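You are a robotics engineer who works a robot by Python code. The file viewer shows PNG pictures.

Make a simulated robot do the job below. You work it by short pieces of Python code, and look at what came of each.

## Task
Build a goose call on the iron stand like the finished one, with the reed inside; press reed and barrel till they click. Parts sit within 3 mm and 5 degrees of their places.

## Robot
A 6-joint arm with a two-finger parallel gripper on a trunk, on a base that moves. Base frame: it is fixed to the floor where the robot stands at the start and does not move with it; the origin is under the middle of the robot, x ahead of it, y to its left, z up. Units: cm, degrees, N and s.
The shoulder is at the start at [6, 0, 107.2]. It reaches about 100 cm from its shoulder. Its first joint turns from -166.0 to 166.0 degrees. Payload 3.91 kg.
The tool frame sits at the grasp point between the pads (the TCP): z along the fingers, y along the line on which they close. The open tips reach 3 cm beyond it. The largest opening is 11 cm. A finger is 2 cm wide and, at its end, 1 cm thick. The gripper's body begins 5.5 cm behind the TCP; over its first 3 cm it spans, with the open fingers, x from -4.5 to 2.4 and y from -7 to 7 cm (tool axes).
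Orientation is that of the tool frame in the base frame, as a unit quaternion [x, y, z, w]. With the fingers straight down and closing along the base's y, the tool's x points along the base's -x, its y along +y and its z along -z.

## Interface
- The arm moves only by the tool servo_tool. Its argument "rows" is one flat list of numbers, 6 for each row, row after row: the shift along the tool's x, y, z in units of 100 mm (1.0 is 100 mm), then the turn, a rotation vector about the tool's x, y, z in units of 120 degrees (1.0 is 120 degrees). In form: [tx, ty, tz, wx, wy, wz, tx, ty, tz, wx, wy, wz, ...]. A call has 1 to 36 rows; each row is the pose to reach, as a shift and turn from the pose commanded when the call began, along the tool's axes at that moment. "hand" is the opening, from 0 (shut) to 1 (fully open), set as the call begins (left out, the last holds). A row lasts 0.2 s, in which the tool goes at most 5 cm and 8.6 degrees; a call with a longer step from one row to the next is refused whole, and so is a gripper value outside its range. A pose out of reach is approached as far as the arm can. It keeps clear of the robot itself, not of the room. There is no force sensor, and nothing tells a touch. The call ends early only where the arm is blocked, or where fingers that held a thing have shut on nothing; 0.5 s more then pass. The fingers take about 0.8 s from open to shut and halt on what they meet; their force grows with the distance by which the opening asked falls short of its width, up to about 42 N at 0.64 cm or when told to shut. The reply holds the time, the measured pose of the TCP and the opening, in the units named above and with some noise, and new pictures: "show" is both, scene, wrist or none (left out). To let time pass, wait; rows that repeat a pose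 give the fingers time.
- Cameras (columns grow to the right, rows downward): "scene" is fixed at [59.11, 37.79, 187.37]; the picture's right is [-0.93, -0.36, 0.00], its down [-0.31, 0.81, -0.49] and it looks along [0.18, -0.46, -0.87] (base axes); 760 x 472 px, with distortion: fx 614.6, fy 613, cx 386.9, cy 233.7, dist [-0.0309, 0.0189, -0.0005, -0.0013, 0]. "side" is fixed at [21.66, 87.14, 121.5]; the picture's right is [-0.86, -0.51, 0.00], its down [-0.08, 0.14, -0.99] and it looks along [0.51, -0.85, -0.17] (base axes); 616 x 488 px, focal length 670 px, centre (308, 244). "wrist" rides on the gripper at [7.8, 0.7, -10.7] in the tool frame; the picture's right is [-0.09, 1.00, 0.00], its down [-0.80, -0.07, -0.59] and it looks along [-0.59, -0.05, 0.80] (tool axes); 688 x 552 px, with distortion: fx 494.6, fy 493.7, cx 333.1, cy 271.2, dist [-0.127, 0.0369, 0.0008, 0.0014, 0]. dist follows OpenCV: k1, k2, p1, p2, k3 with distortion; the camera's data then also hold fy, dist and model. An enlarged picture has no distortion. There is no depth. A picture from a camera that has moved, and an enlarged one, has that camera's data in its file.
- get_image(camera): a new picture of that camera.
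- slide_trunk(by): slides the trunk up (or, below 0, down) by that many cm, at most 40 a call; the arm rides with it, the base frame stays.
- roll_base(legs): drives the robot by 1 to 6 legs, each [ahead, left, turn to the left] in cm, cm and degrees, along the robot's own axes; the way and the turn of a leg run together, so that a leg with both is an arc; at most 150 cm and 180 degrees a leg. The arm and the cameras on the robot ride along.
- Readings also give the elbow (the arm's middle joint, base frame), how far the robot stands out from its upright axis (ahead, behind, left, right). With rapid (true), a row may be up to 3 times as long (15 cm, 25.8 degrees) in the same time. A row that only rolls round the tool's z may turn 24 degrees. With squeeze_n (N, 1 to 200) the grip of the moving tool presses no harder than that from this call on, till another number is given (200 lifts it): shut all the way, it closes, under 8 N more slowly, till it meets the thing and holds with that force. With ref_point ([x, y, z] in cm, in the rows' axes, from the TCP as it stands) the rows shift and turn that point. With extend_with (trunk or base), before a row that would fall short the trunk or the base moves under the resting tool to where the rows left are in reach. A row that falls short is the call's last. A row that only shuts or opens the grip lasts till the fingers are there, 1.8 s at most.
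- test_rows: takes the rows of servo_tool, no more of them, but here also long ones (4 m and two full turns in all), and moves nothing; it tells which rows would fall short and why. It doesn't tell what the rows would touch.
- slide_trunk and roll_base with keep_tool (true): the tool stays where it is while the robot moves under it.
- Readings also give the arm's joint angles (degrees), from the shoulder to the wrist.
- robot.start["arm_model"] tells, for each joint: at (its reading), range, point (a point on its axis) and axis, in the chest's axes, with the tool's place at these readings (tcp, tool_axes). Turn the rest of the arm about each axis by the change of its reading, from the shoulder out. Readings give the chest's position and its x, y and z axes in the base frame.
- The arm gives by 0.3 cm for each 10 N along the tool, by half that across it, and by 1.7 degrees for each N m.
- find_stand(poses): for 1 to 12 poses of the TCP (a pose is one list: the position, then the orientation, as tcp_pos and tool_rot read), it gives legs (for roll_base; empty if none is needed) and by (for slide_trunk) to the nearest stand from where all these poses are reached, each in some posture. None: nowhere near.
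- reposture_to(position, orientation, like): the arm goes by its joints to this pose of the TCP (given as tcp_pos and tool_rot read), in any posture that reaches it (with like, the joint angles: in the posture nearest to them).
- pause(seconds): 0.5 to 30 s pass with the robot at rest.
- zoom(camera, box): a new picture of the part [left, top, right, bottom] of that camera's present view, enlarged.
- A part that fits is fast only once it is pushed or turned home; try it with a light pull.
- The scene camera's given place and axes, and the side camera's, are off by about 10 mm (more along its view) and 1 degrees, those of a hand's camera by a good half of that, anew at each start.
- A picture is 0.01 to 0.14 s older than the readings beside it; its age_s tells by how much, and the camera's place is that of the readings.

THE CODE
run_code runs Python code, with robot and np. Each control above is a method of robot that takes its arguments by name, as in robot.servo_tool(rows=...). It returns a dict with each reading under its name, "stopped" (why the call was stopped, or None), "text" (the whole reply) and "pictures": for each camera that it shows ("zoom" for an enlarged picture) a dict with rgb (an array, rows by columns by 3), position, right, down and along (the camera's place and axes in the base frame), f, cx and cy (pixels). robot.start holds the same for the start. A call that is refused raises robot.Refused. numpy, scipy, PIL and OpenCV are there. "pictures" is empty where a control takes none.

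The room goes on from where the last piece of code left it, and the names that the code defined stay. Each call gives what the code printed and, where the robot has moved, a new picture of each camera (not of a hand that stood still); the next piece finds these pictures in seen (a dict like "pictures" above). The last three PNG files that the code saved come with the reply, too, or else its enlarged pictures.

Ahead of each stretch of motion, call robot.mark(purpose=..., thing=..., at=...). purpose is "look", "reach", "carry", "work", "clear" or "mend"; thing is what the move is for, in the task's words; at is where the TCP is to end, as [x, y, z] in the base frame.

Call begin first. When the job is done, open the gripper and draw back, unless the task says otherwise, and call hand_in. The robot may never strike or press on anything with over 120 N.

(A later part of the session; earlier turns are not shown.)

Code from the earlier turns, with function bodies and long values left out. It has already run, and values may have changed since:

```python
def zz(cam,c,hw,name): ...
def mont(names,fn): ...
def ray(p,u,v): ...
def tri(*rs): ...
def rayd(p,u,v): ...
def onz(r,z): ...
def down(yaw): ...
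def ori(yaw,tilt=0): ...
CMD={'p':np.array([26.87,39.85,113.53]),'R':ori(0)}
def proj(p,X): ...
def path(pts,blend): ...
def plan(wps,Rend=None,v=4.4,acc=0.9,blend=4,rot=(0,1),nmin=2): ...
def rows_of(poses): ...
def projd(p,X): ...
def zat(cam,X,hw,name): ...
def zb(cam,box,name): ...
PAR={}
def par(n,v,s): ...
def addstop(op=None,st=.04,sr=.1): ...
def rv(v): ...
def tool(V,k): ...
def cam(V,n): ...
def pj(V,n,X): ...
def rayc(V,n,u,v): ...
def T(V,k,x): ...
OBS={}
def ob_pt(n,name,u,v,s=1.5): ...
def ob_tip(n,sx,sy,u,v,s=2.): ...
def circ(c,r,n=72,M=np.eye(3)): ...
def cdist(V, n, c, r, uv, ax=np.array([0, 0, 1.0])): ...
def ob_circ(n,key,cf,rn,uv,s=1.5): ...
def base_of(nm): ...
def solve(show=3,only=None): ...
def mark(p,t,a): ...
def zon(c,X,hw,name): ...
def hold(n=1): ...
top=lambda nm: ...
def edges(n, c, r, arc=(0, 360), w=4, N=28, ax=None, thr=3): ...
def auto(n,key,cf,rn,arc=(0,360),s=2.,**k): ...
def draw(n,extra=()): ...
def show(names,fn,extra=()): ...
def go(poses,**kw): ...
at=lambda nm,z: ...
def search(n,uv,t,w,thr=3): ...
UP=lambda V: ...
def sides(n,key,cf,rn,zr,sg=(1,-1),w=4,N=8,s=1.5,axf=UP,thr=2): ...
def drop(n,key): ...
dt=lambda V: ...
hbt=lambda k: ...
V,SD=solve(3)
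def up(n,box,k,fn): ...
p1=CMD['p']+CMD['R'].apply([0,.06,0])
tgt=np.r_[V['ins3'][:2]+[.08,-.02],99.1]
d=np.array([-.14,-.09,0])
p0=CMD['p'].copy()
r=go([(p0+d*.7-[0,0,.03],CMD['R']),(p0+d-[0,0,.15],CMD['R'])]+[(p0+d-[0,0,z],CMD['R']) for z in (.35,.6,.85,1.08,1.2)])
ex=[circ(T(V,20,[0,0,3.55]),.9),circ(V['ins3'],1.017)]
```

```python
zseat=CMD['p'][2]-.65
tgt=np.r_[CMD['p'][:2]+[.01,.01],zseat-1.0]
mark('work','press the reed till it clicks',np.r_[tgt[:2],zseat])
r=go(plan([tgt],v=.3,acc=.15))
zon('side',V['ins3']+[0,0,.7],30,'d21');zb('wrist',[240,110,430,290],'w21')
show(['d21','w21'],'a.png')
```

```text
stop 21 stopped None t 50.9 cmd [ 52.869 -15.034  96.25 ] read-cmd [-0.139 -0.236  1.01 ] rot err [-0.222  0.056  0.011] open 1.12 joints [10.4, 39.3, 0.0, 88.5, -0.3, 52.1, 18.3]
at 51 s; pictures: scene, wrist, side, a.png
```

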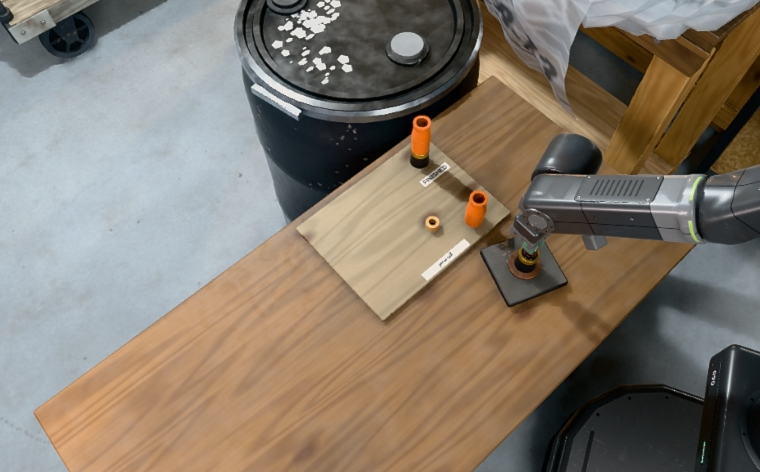

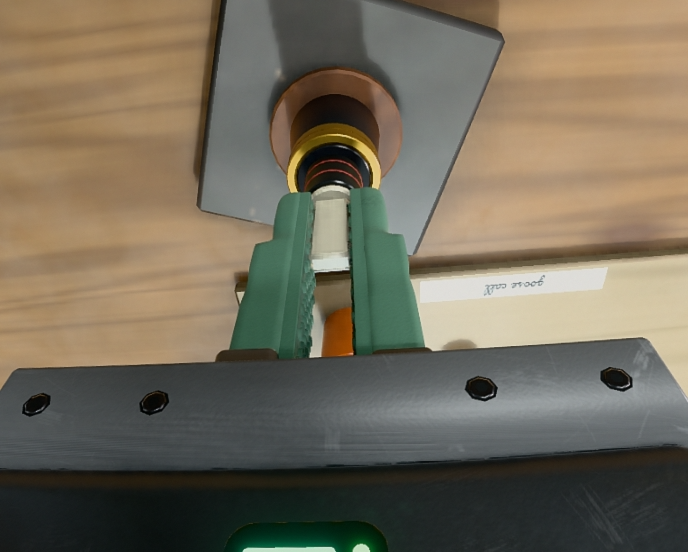

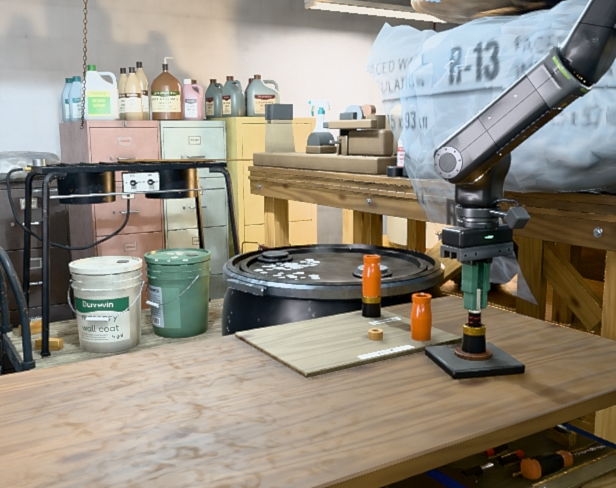

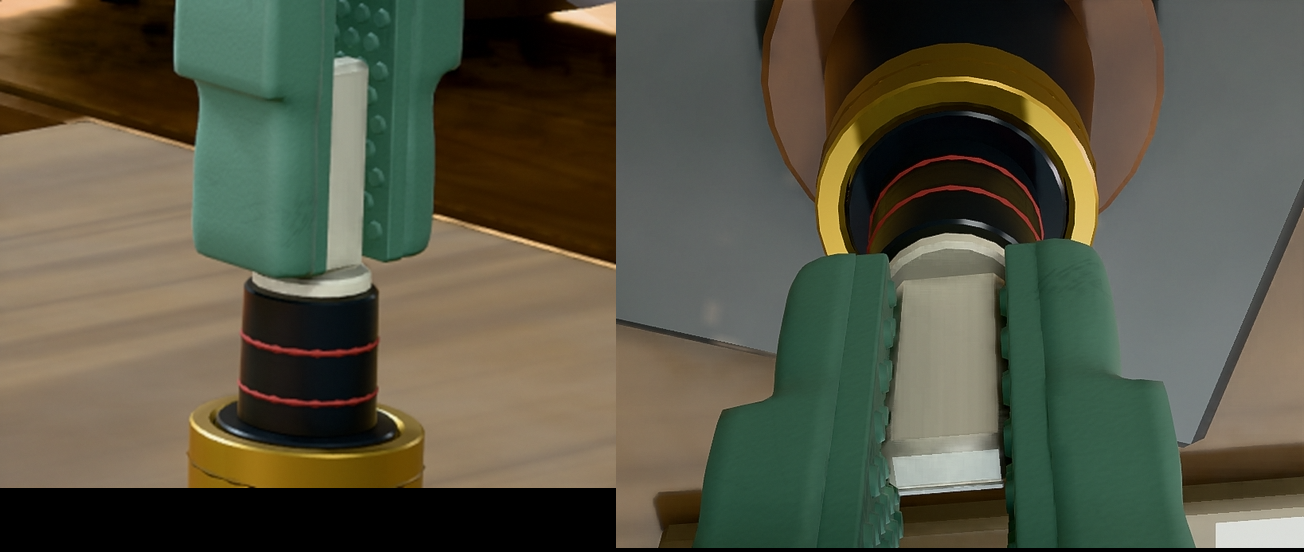

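```python
zon('side',V['pin_top']+[0,0,1],42,'d21i')
tgt=np.r_[CMD['p'][:2],zseat+.55]
mark('work','light pull on the reed',tgt)
r=go(plan([tgt],v=.45,acc=.2))
zon('side',V['pin_top']+[0,0,1],42,'d22i');zon('side',V['ins3']+[0,0,.7],30,'d22');zb('wrist',[240,110,430,290],'w22')
show(['d21i','d22i'],'a.png');show(['d22','w22'],'b.png')
```

```text
stop 22 stopped None t 52.3 cmd [ 52.869 -15.034  97.8  ] read-cmd [-0.069 -0.386  0.03 ] rot err [-0.194  0.167 -0.101] open 1.12 joints [10.4, 38.5, 0.0, 88.4, -0.2, 53.0, 18.2]
at 52 s; pictures: scene, wrist, side, a.png, b.png
```

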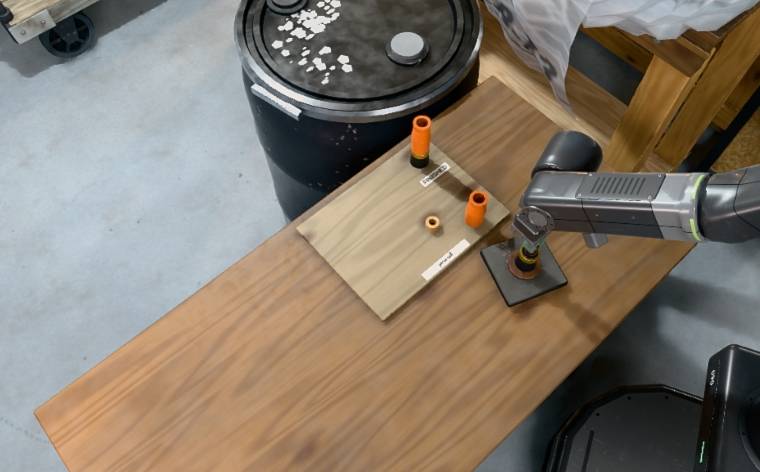

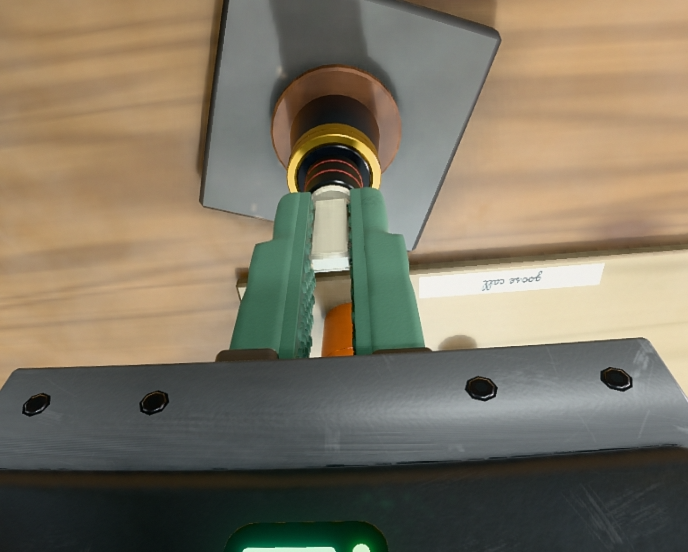

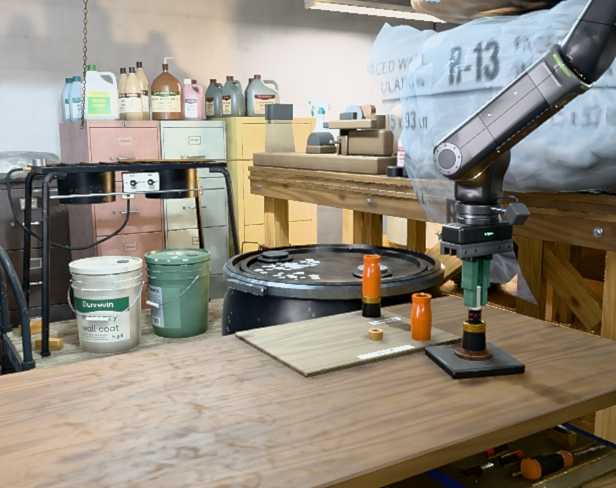

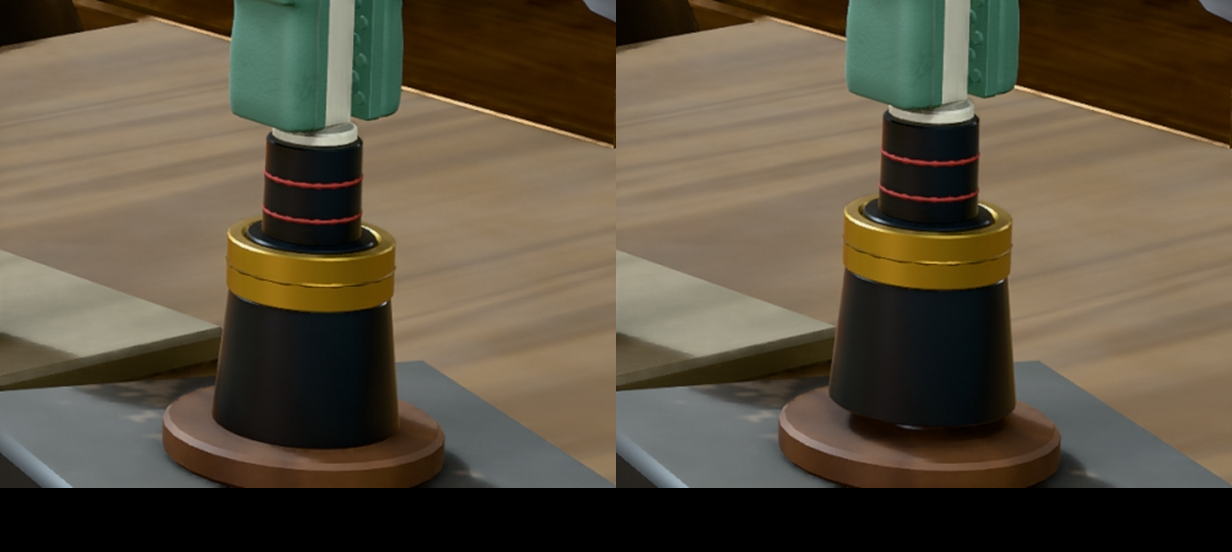

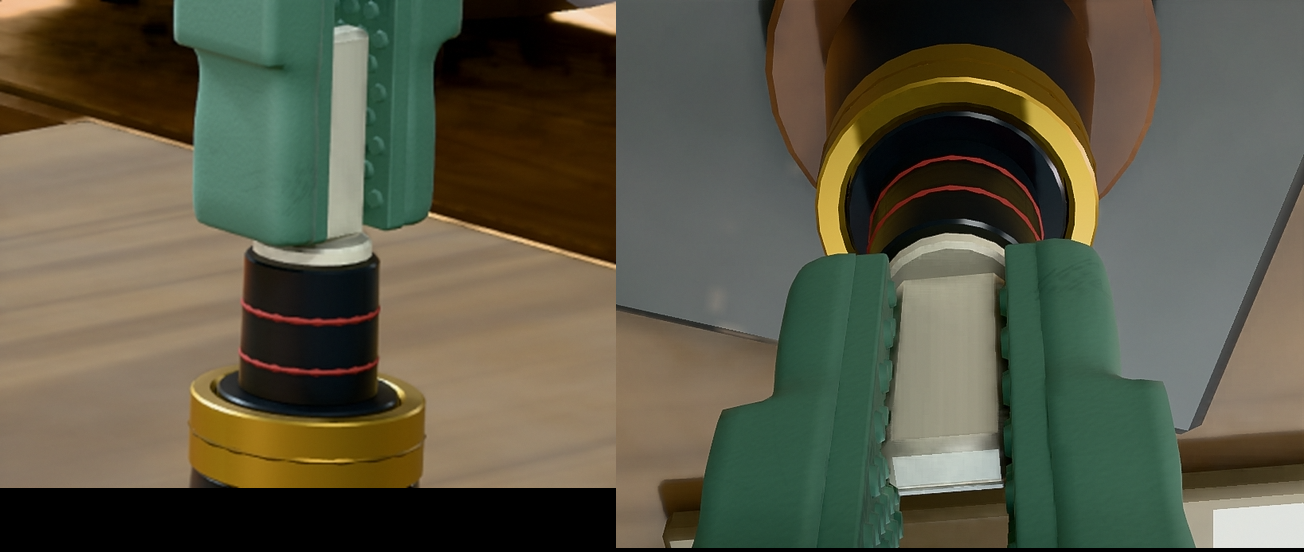

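```python
tgt=np.r_[CMD['p'][:2]+[.03,.02],zseat+.03]
mark('work','set insert and reed back on the stand',tgt)
r=go(plan([tgt],v=.4,acc=.25))
mark('clear','reed in the insert',CMD['p'])
r=go(hold(1),hand=0.55)
zb('wrist',[220,100,450,300],'w24')
g=np.r_[V['bar_top'][:2],V['bz'][0]+4.2]
mark('reach','orange barrel',g)
mid=np.r_[.4*CMD['p'][:2]+.6*g[:2],CMD['p'][2]-1.0]
r=go(plan([mid,g],v=2.2,acc=.5,blend=7))
for k in range(17,26): OBS.pop(('tie',k),None)
zon('side',V['bar_top']-[0,0,3.5],42,'d25');zb('wrist',[190,120,490,370],'w25');zon('side',V['ins3']-[0,0,1.5],50,'d25i');zon('scene',V['ins3']-[0,0,1.5],45,'s25i')
ex=[circ(V['bar_top'],1.63),circ(base_of('bar_top')(V),1.72)]+[T(V,25,[[.97,s*3.12,0],[.97,s*3.12,2.98],[-.97,s*3.12,2.98],[-.97,s*3.12,0]]) for s in (1,-1)]
show(['d25','w25'],'a.png',ex);show(['d25i','s25i'],'b.png',[circ(V['ins3'],1.017),circ(at('ins3','z_disc')(V),1.99)])
```

```text
stop 23 stopped None t 53.1 cmd [ 52.899 -15.014  97.28 ] read-cmd [-0.139 -0.266  0.1  ] rot err [-0.083  0.139 -0.101] open 1.12 joints [10.5, 39.0, 0.0, 88.6, -0.1, 52.5, 18.1]
stop 24 stopped None t 54.1 cmd [ 52.899 -15.014  97.28 ] read-cmd [-0.099 -0.326  0.09 ] rot err [-0.222  0.056 -0.101] open 6.08 joints [10.5, 39.0, 0.0, 88.7, -0.3, 52.3, 18.3]
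stop 25 stopped None t 56.8 cmd [ 64.24  -21.252  90.086] read-cmd [ 0.03  -0.378 -0.036] rot err [-0.222  0.056 -0.101] open 6.08 joints [14.2, 58.0, 0.0, 64.4, -0.3, 57.4, 14.5]
at 57 s; pictures: scene, wrist, side, a.png, b.png
```

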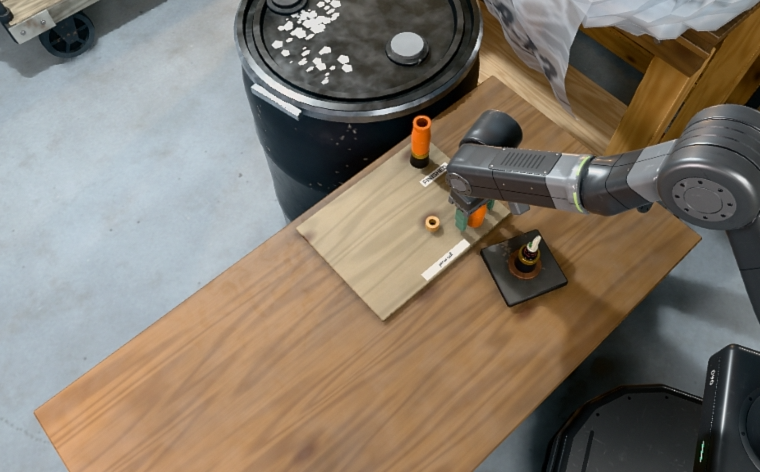

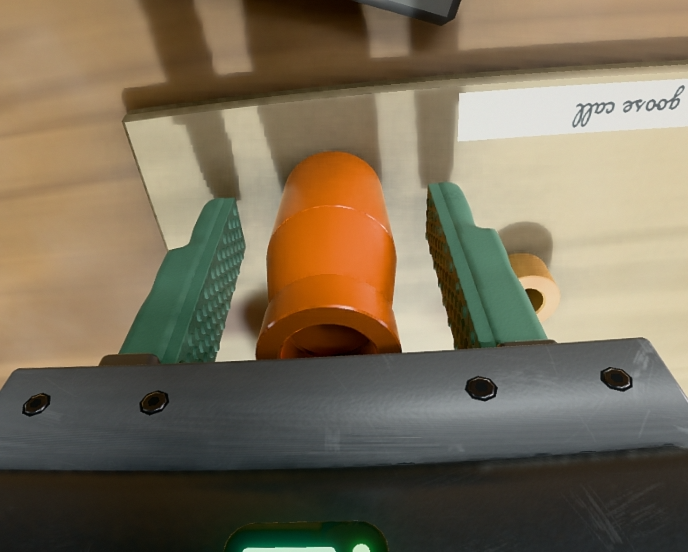

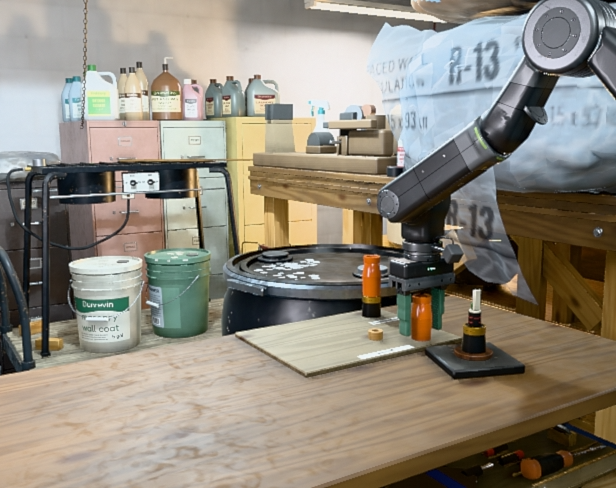

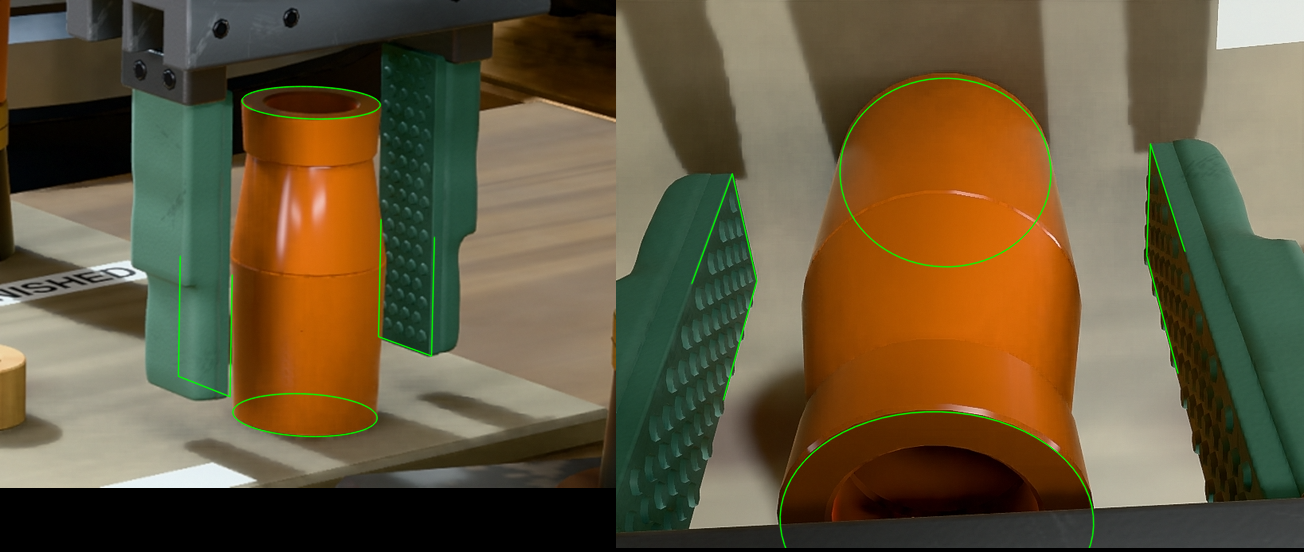

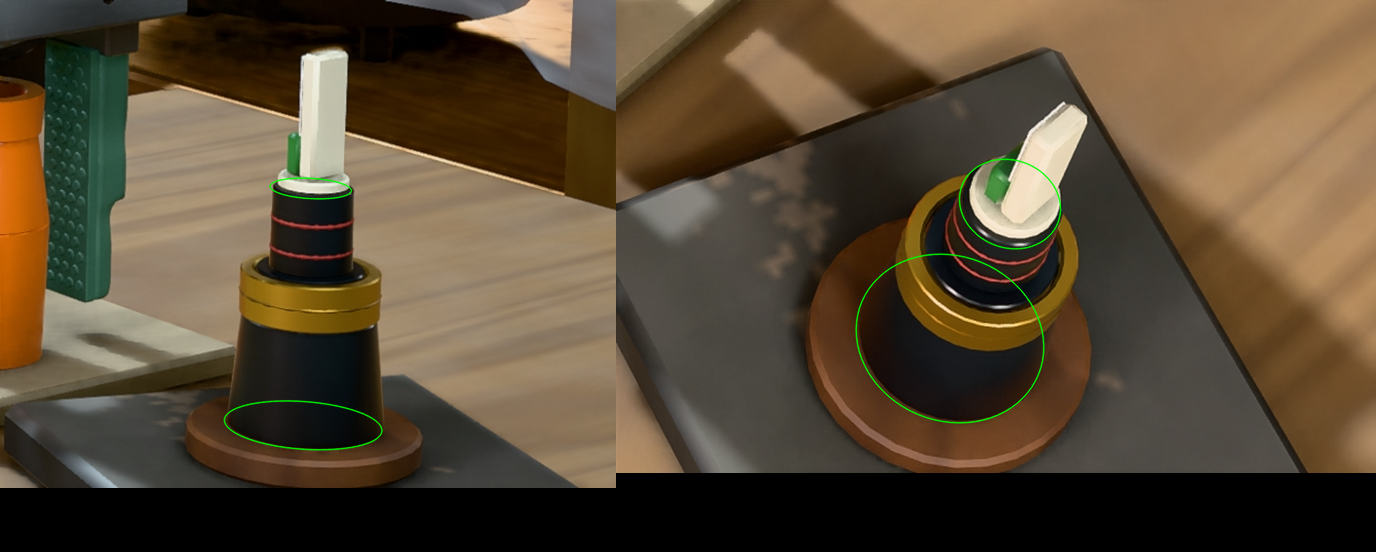

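```python
r=go(hold(1),hand=0)
zon('side',V['bar_top']-[0,0,3.5],42,'d26');zb('wrist',[190,120,490,370],'w26')
par('ins4',V['ins3']+[-.04,-.05,0],[.2,.2,.01]);V={n:PAR[n][0] for n in PAR}
for it in range(2):
    for n in ('d25i','s25i','w24'): auto(n,'bell',at('ins4','z_disc'),'r_bell',(-80,80),w=5)
    sides('d25i','tens',top('ins4'),'r_ten',(-.6,-.15))
    auto('w25','barb',base_of('bar_top'),'r_barb',(-70,70),w=7)
    V,SD=solve(3,only=['ins4','t24','t25','t26','r24','r25','r26'])
print(V['ins4'],V['t24'],V['t25'],V['r25'])
show(['d26','w26'],'a.png',[circ(V['bar_top'],1.63),circ(base_of('bar_top')(V),1.72)]);show(['d25i','s25i'],'b.png')
```

```text
stop 26 stopped None t 58.1 cmd [ 64.24  -21.252  90.086] read-cmd [-0.03  -0.178  0.174] rot err [-0.083  0.139 -0.101] open 3.59 joints [14.2, 58.1, 0.0, 64.3, -0.2, 57.8, 14.5]
cost 121.63117578632132
cost 123.1732592649225
[ 52.866 -15.004  93.701] [ 0.002 -0.065 -0.041] [ 0.059 -0.037  0.025] [-0.009 -0.015  0.   ]
at 58 s; pictures: scene, wrist, side, a.png, b.png
```

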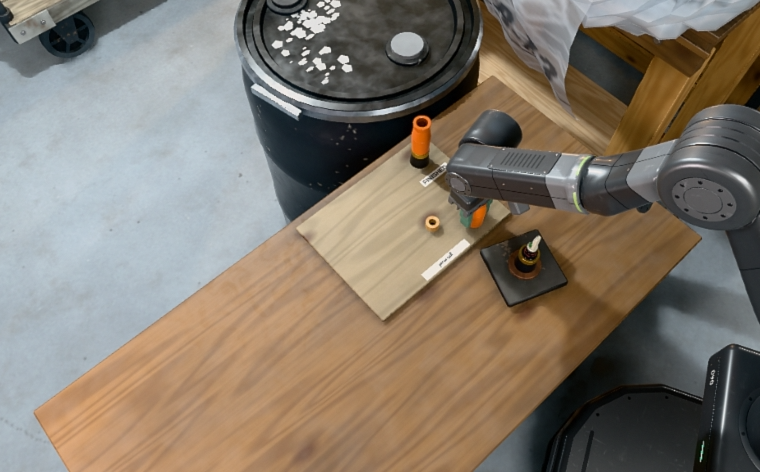

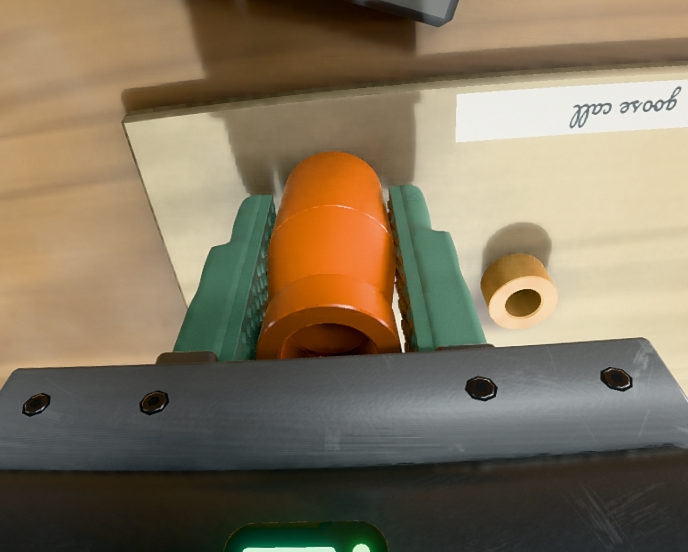

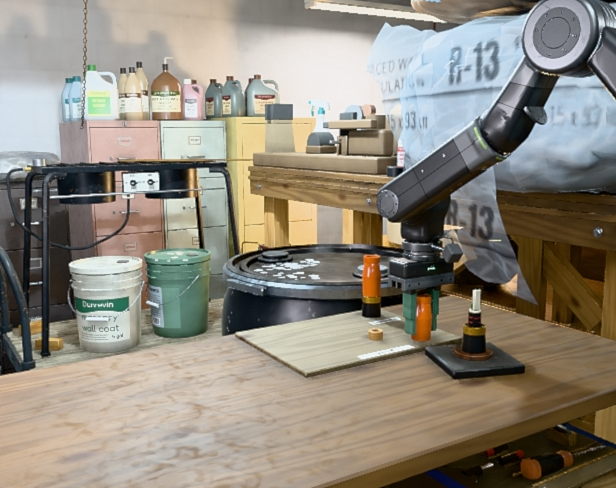

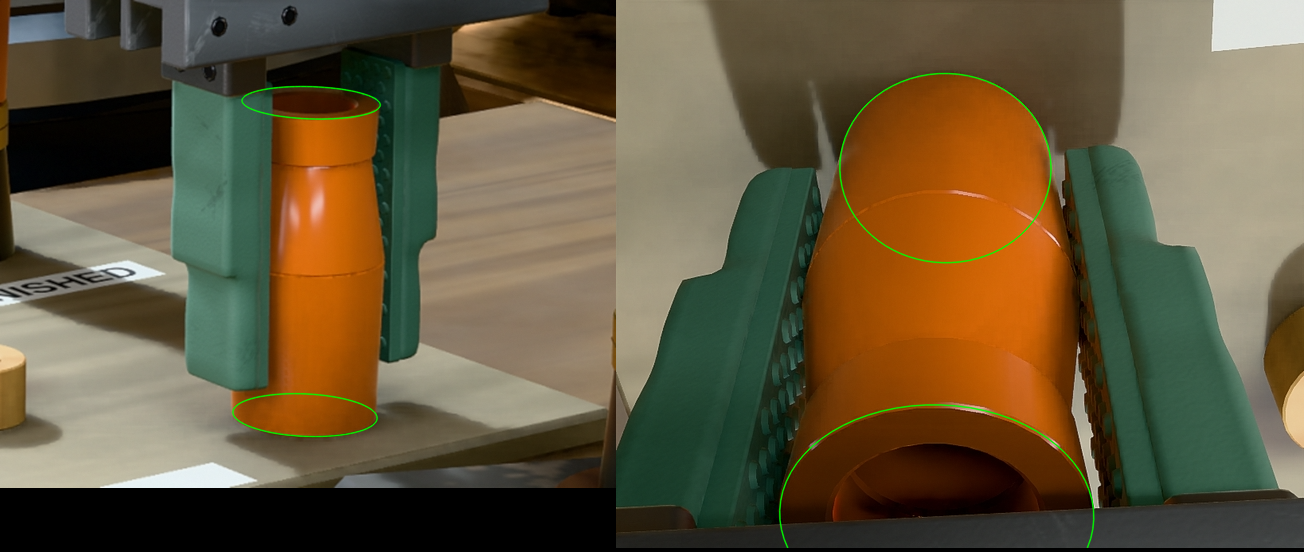

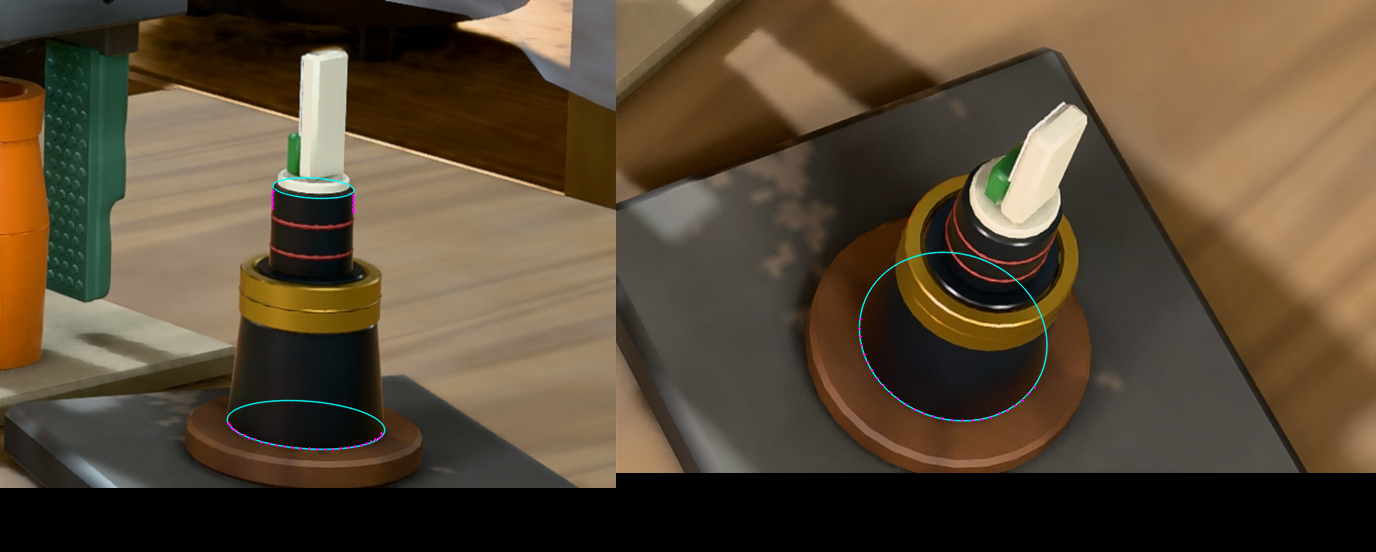

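```python
tgt=np.r_[V['ins4'][:2]+[.04,-.05],102.1]
mark('carry','orange barrel over the reed onto the insert',np.r_[tgt[:2],91.5+4.2])
r=go(plan([np.r_[CMD['p'][:2],103.3],np.r_[tgt[:2],103.3],tgt],v=2.4,acc=.45,blend=[(9,6),(3,1.1)]));OBS.pop(('tie',27),None)
zon('side',V['ins4']+[0,0,5.5],58,'d27');zon('scene',V['ins4']+[0,0,1],45,'s27');zb('wrist',[150,35,550,365],'w27')
ex=[circ(T(V,27,[.05,0,4.2]),1.72),circ(T(V,27,[.02,0,4.2-7.75]),1.63),circ(V['ins4'],1.017),circ(np.r_[V['ins4'][:2],91.4],1.765),circ(at('ins4','z_disc')(V),1.99)]
show(['d27','w27'],'a.png',ex);show(['s27'],'b.png',ex)
```

```text
stop 27 stopped None t 61.6 cmd [ 52.906 -15.054 102.1  ] read-cmd [-0.116 -0.166 -0.02 ] rot err [-0.194  0.167 -0.101] open 3.59 joints [10.3, 34.8, 0.0, 86.1, -0.2, 59.2, 18.3]
at 62 s; pictures: scene, wrist, side, a.png, b.png
```

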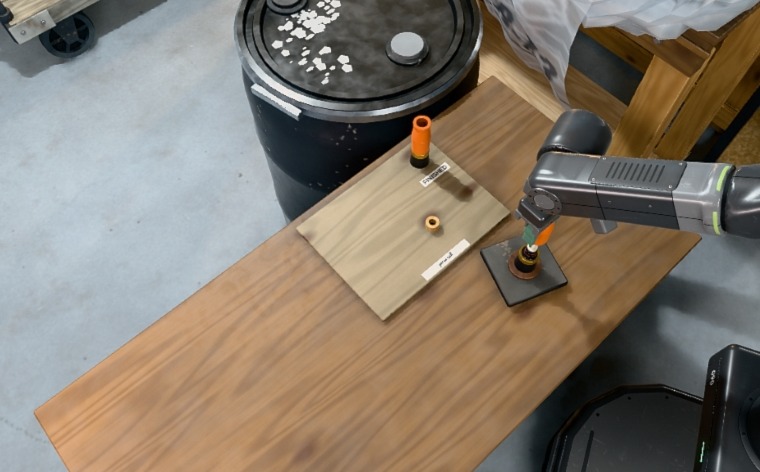

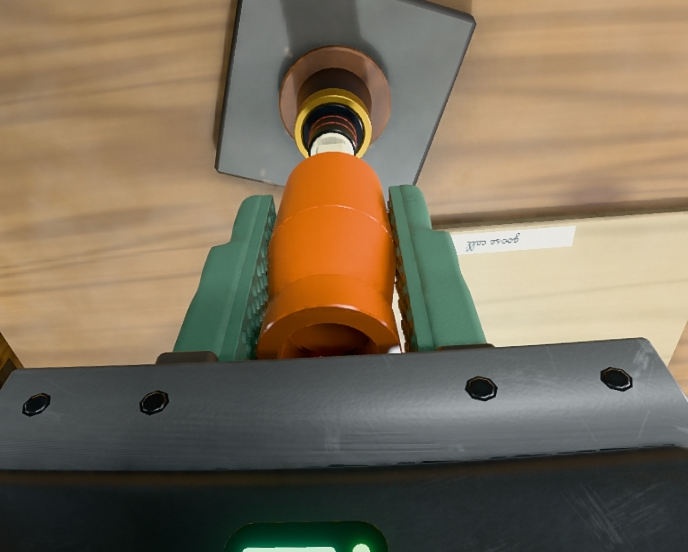

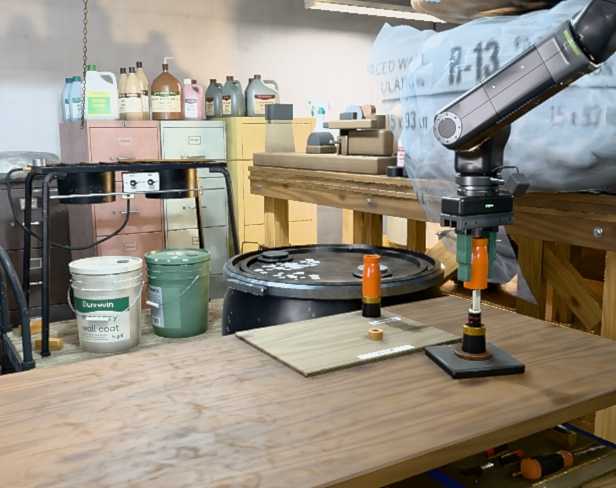

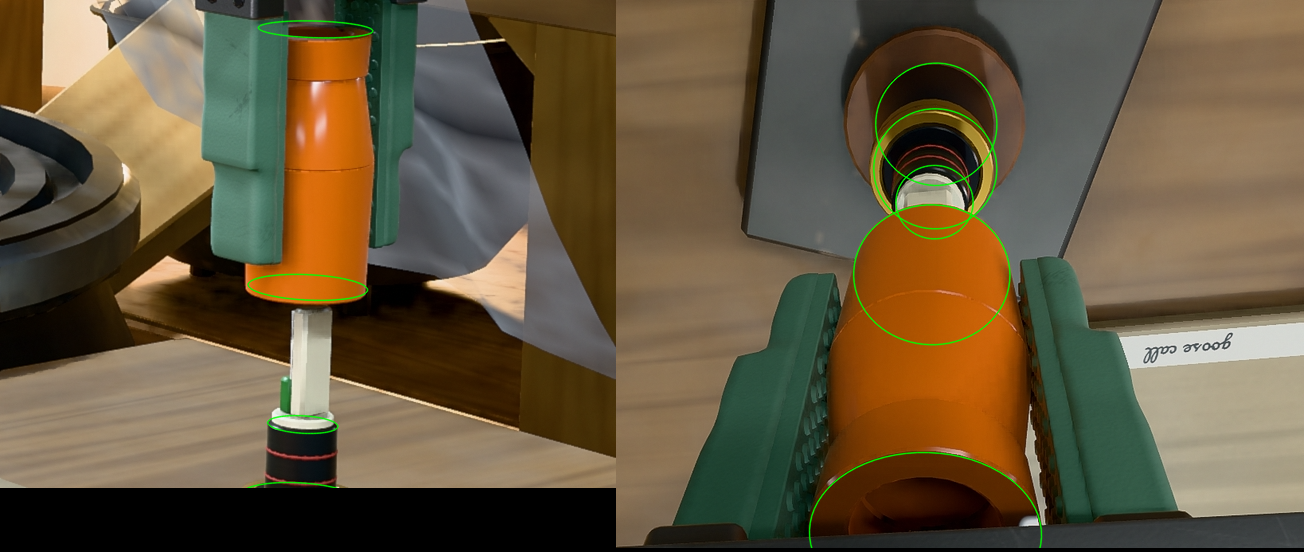

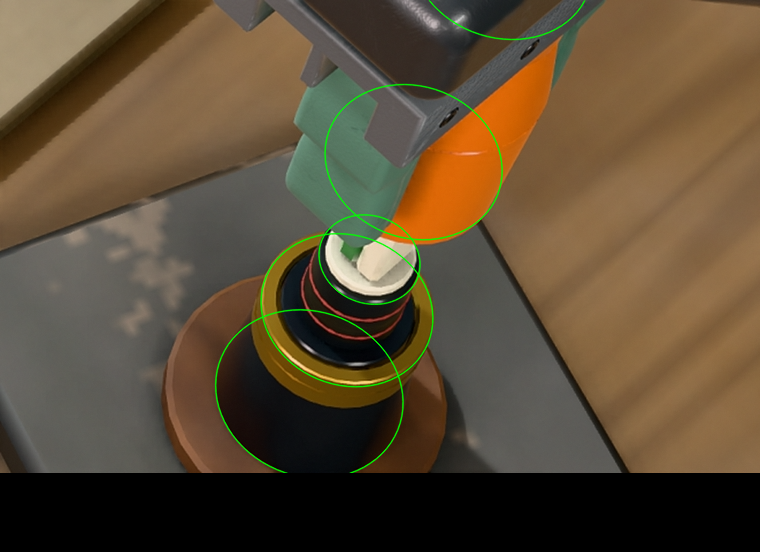

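```python
par('hbar',[.05,0,4.2],[.1,.05,.1]);V={n:PAR[n][0] for n in PAR}
zb('wrist',[240,40,430,192],'w27b');zon('side',V['ins4']+[0,0,3],36,'d27b')
hb_=lambda V:T(V,27,V['hbar'])
for it in range(2):
    auto('w27b','hb',hb_,'r_barb',(-65,65),w=5);auto('w27b','bell',at('ins4','z_disc'),'r_bell',(-70,70),w=6);auto('w27b','disc',at('pin_top','z_plate'),'r_disc',(-70,70),w=4,s=3)
    auto('d27b','hb',hb_,'r_barb',(-80,80),w=9);sides('d27b','hbs',hb_,'r_barb',(.15,.6),w=5);auto('s27','hb',hb_,'r_barb',(0,80),w=7)
    sides('d27b','tens',top('ins4'),'r_ten',(-.6,-.15))
    V,SD=solve(3,only=['ins4','t27','r27','hbar'])
print(V['ins4'],V['t27'],V['r27'],V['hbar'],hb_(V)-V['ins4'])
show(['d27b','w27b'],'a.png')
```

```text
res ('w27b', 'bell') (np.float64(1.0964744615219055), np.float64(3.0452976539057697))
cost 144.80957631602092
res ('w27b', 'bell') (np.float64(0.9911044292149952), np.float64(4.283374599038559))
cost 144.58872601588862
[ 52.865 -15.014  93.701] [ 0.04   0.058 -0.057] [ 0.087  0.056 -0.003] [0.044 0.004 4.259] [0.04  0.049 4.083]
at 62 s; pictures: a.png
```

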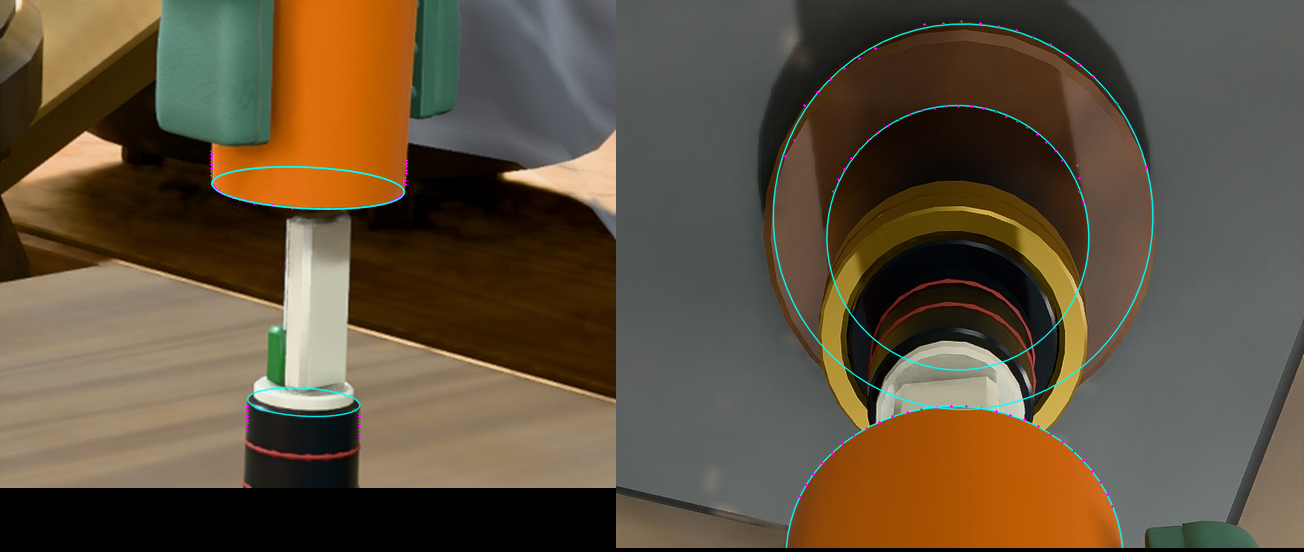

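```python
zb0=hb_(V)[2];zseatB=CMD['p'][2]-(zb0-91.5)
tgt=np.r_[CMD['p'][:2]+[-.02,-.02],zseatB+1.1]
mark('carry','orange barrel over the reed onto the insert',tgt)
r=go(plan([CMD['p']+[-.02,-.02,-1],tgt],v=.7,acc=.2,blend=.5))
zon('side',V['ins4']+[0,0,-1],45,'d28');zb('wrist',[200,70,470,300],'w28')
show(['d28','w28'],'a.png',[circ(T(V,28,V['hbar']),1.72)])
```

```text
stop 28 stopped None t 64.0 cmd [ 52.886 -15.074  96.916] read-cmd [-0.016 -0.276  0.014] rot err [-0.194  0.167 -0.101] open 3.59 joints [10.4, 39.4, 0.0, 88.6, -0.2, 52.1, 18.2]
at 64 s; pictures: scene, wrist, side, a.png
```

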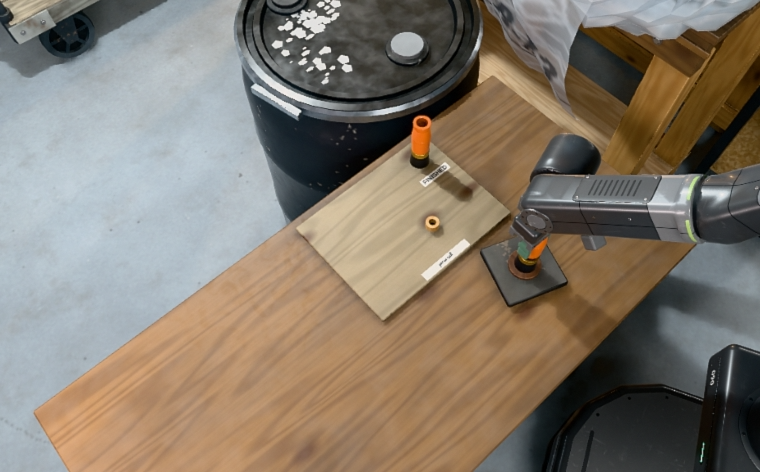

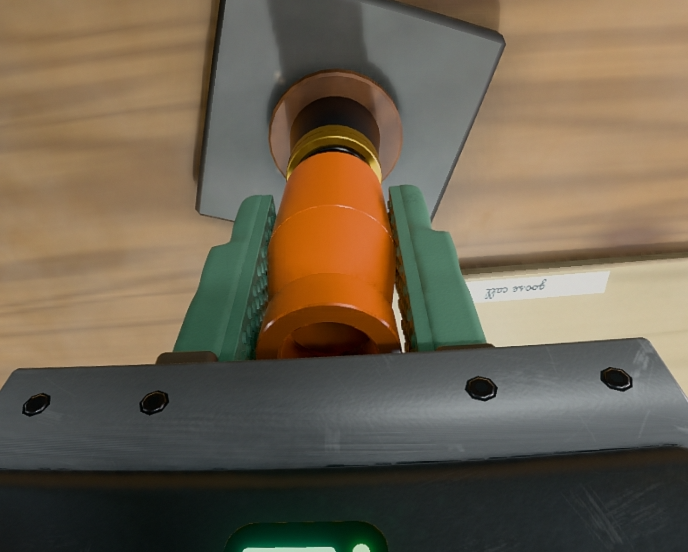

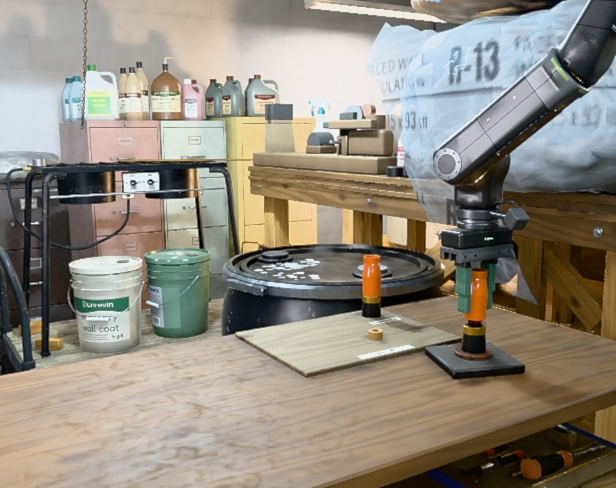

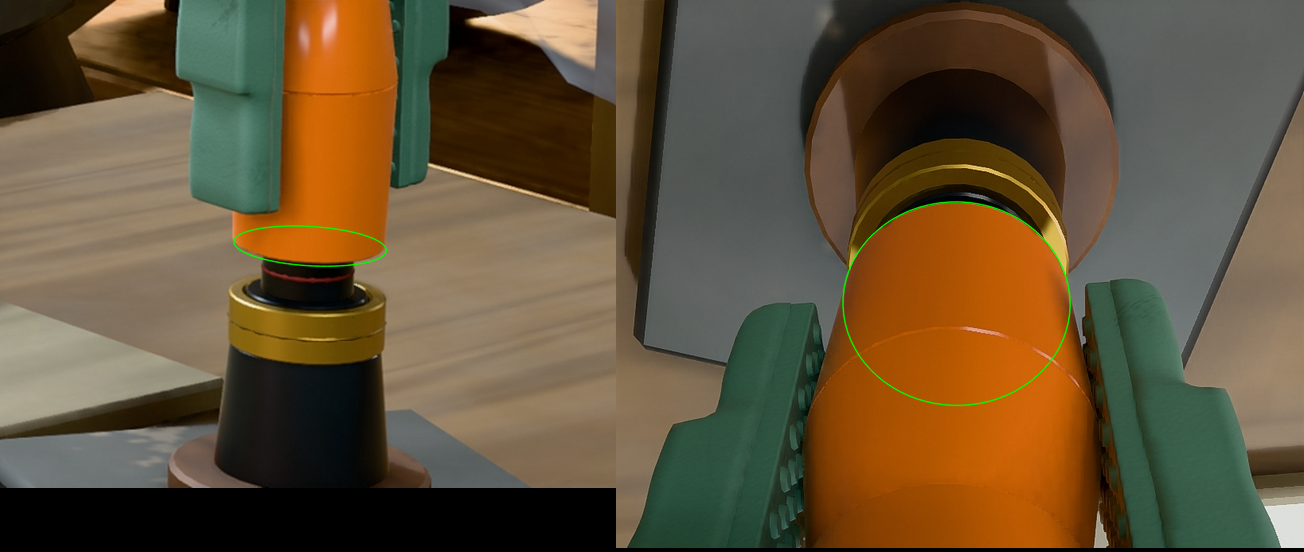

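```python
zseatB-=.08
tgt=np.r_[CMD['p'][:2],zseatB-1.1]
mark('work','press the barrel till it clicks',np.r_[tgt[:2],zseatB])
r=go(plan([tgt],v=.35,acc=.15))
zon('side',V['ins4']+[0,0,-2],45,'d29');zb('wrist',[200,70,470,300],'w29')
show(['d29','w29'],'a.png')
```

```text
stop 29 stopped None t 65.9 cmd [ 52.886 -15.074  94.636] read-cmd [ 0.054 -0.196  1.194] rot err [-0.196 -0.305 -0.101] open 3.59 joints [10.4, 40.7, 0.0, 89.0, -0.3, 50.0, 18.3]
at 66 s; pictures: scene, wrist, side, a.png
```

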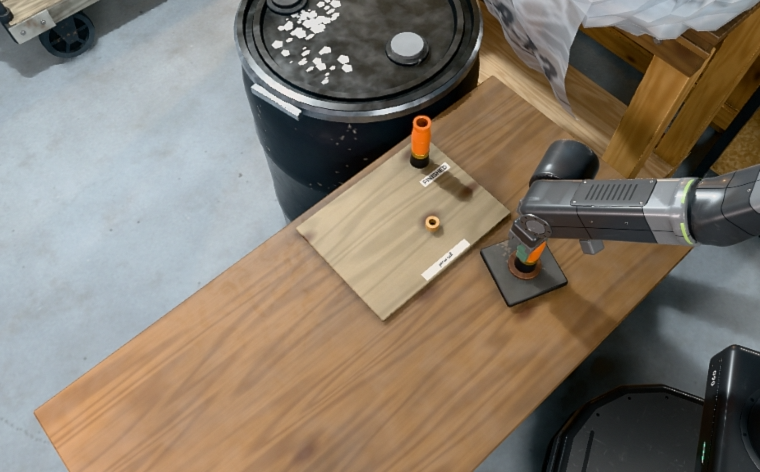

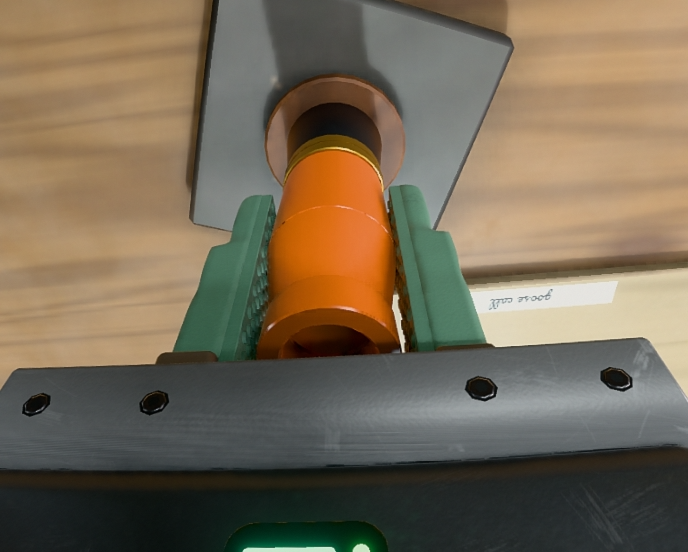

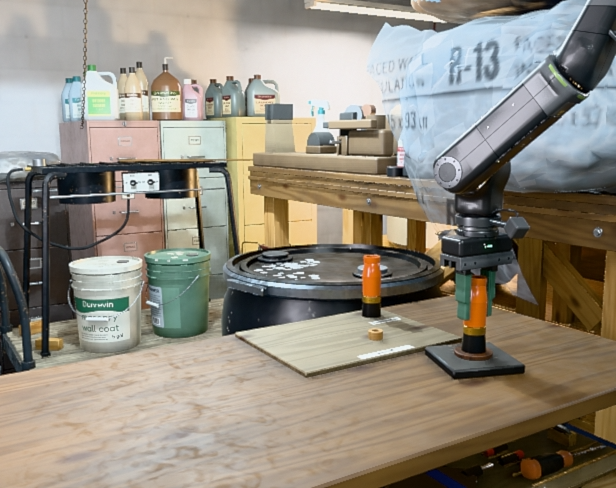

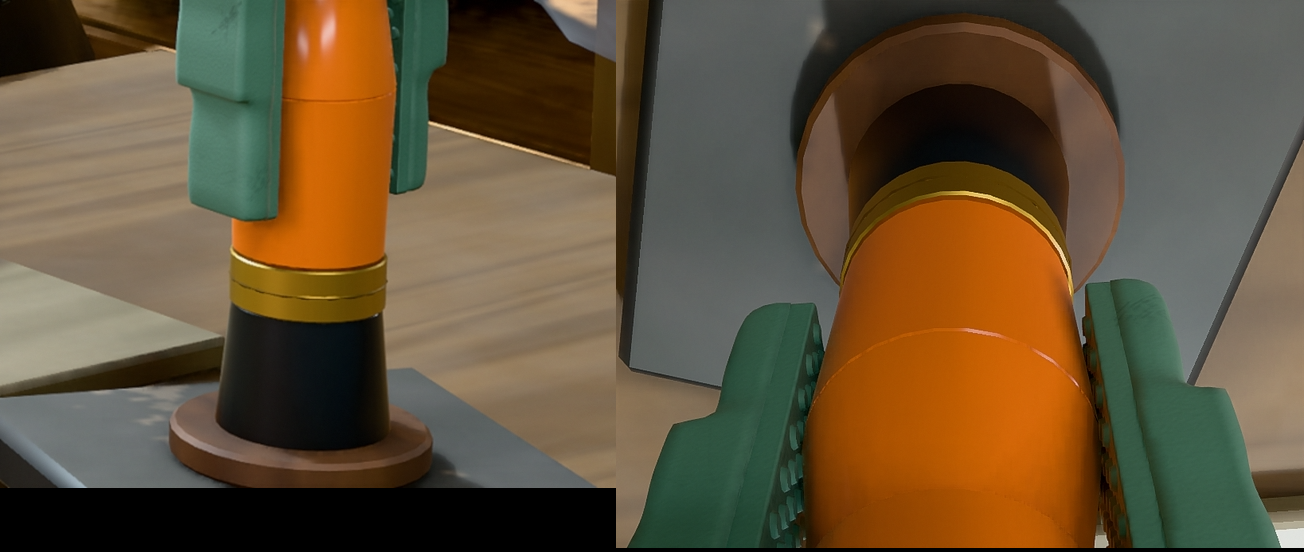

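```python
tgt=np.r_[CMD['p'][:2],zseatB+.6]
mark('work','light pull on the barrel',tgt)
r=go(plan([tgt],v=.45,acc=.2))
zon('side',V['ins4']+[0,0,-2],45,'d30');zb('wrist',[200,70,470,300],'w30')
show(['d29','d30'],'a.png')
```

```text
stop 30 stopped None t 67.6 cmd [ 52.886 -15.074  96.336] read-cmd [-0.206 -0.236 -0.046] rot err [0.    0.    0.011] open 3.59 joints [10.5, 40.0, 0.0, 89.0, -0.1, 50.9, 18.0]
at 68 s; pictures: scene, wrist, side, a.png
```

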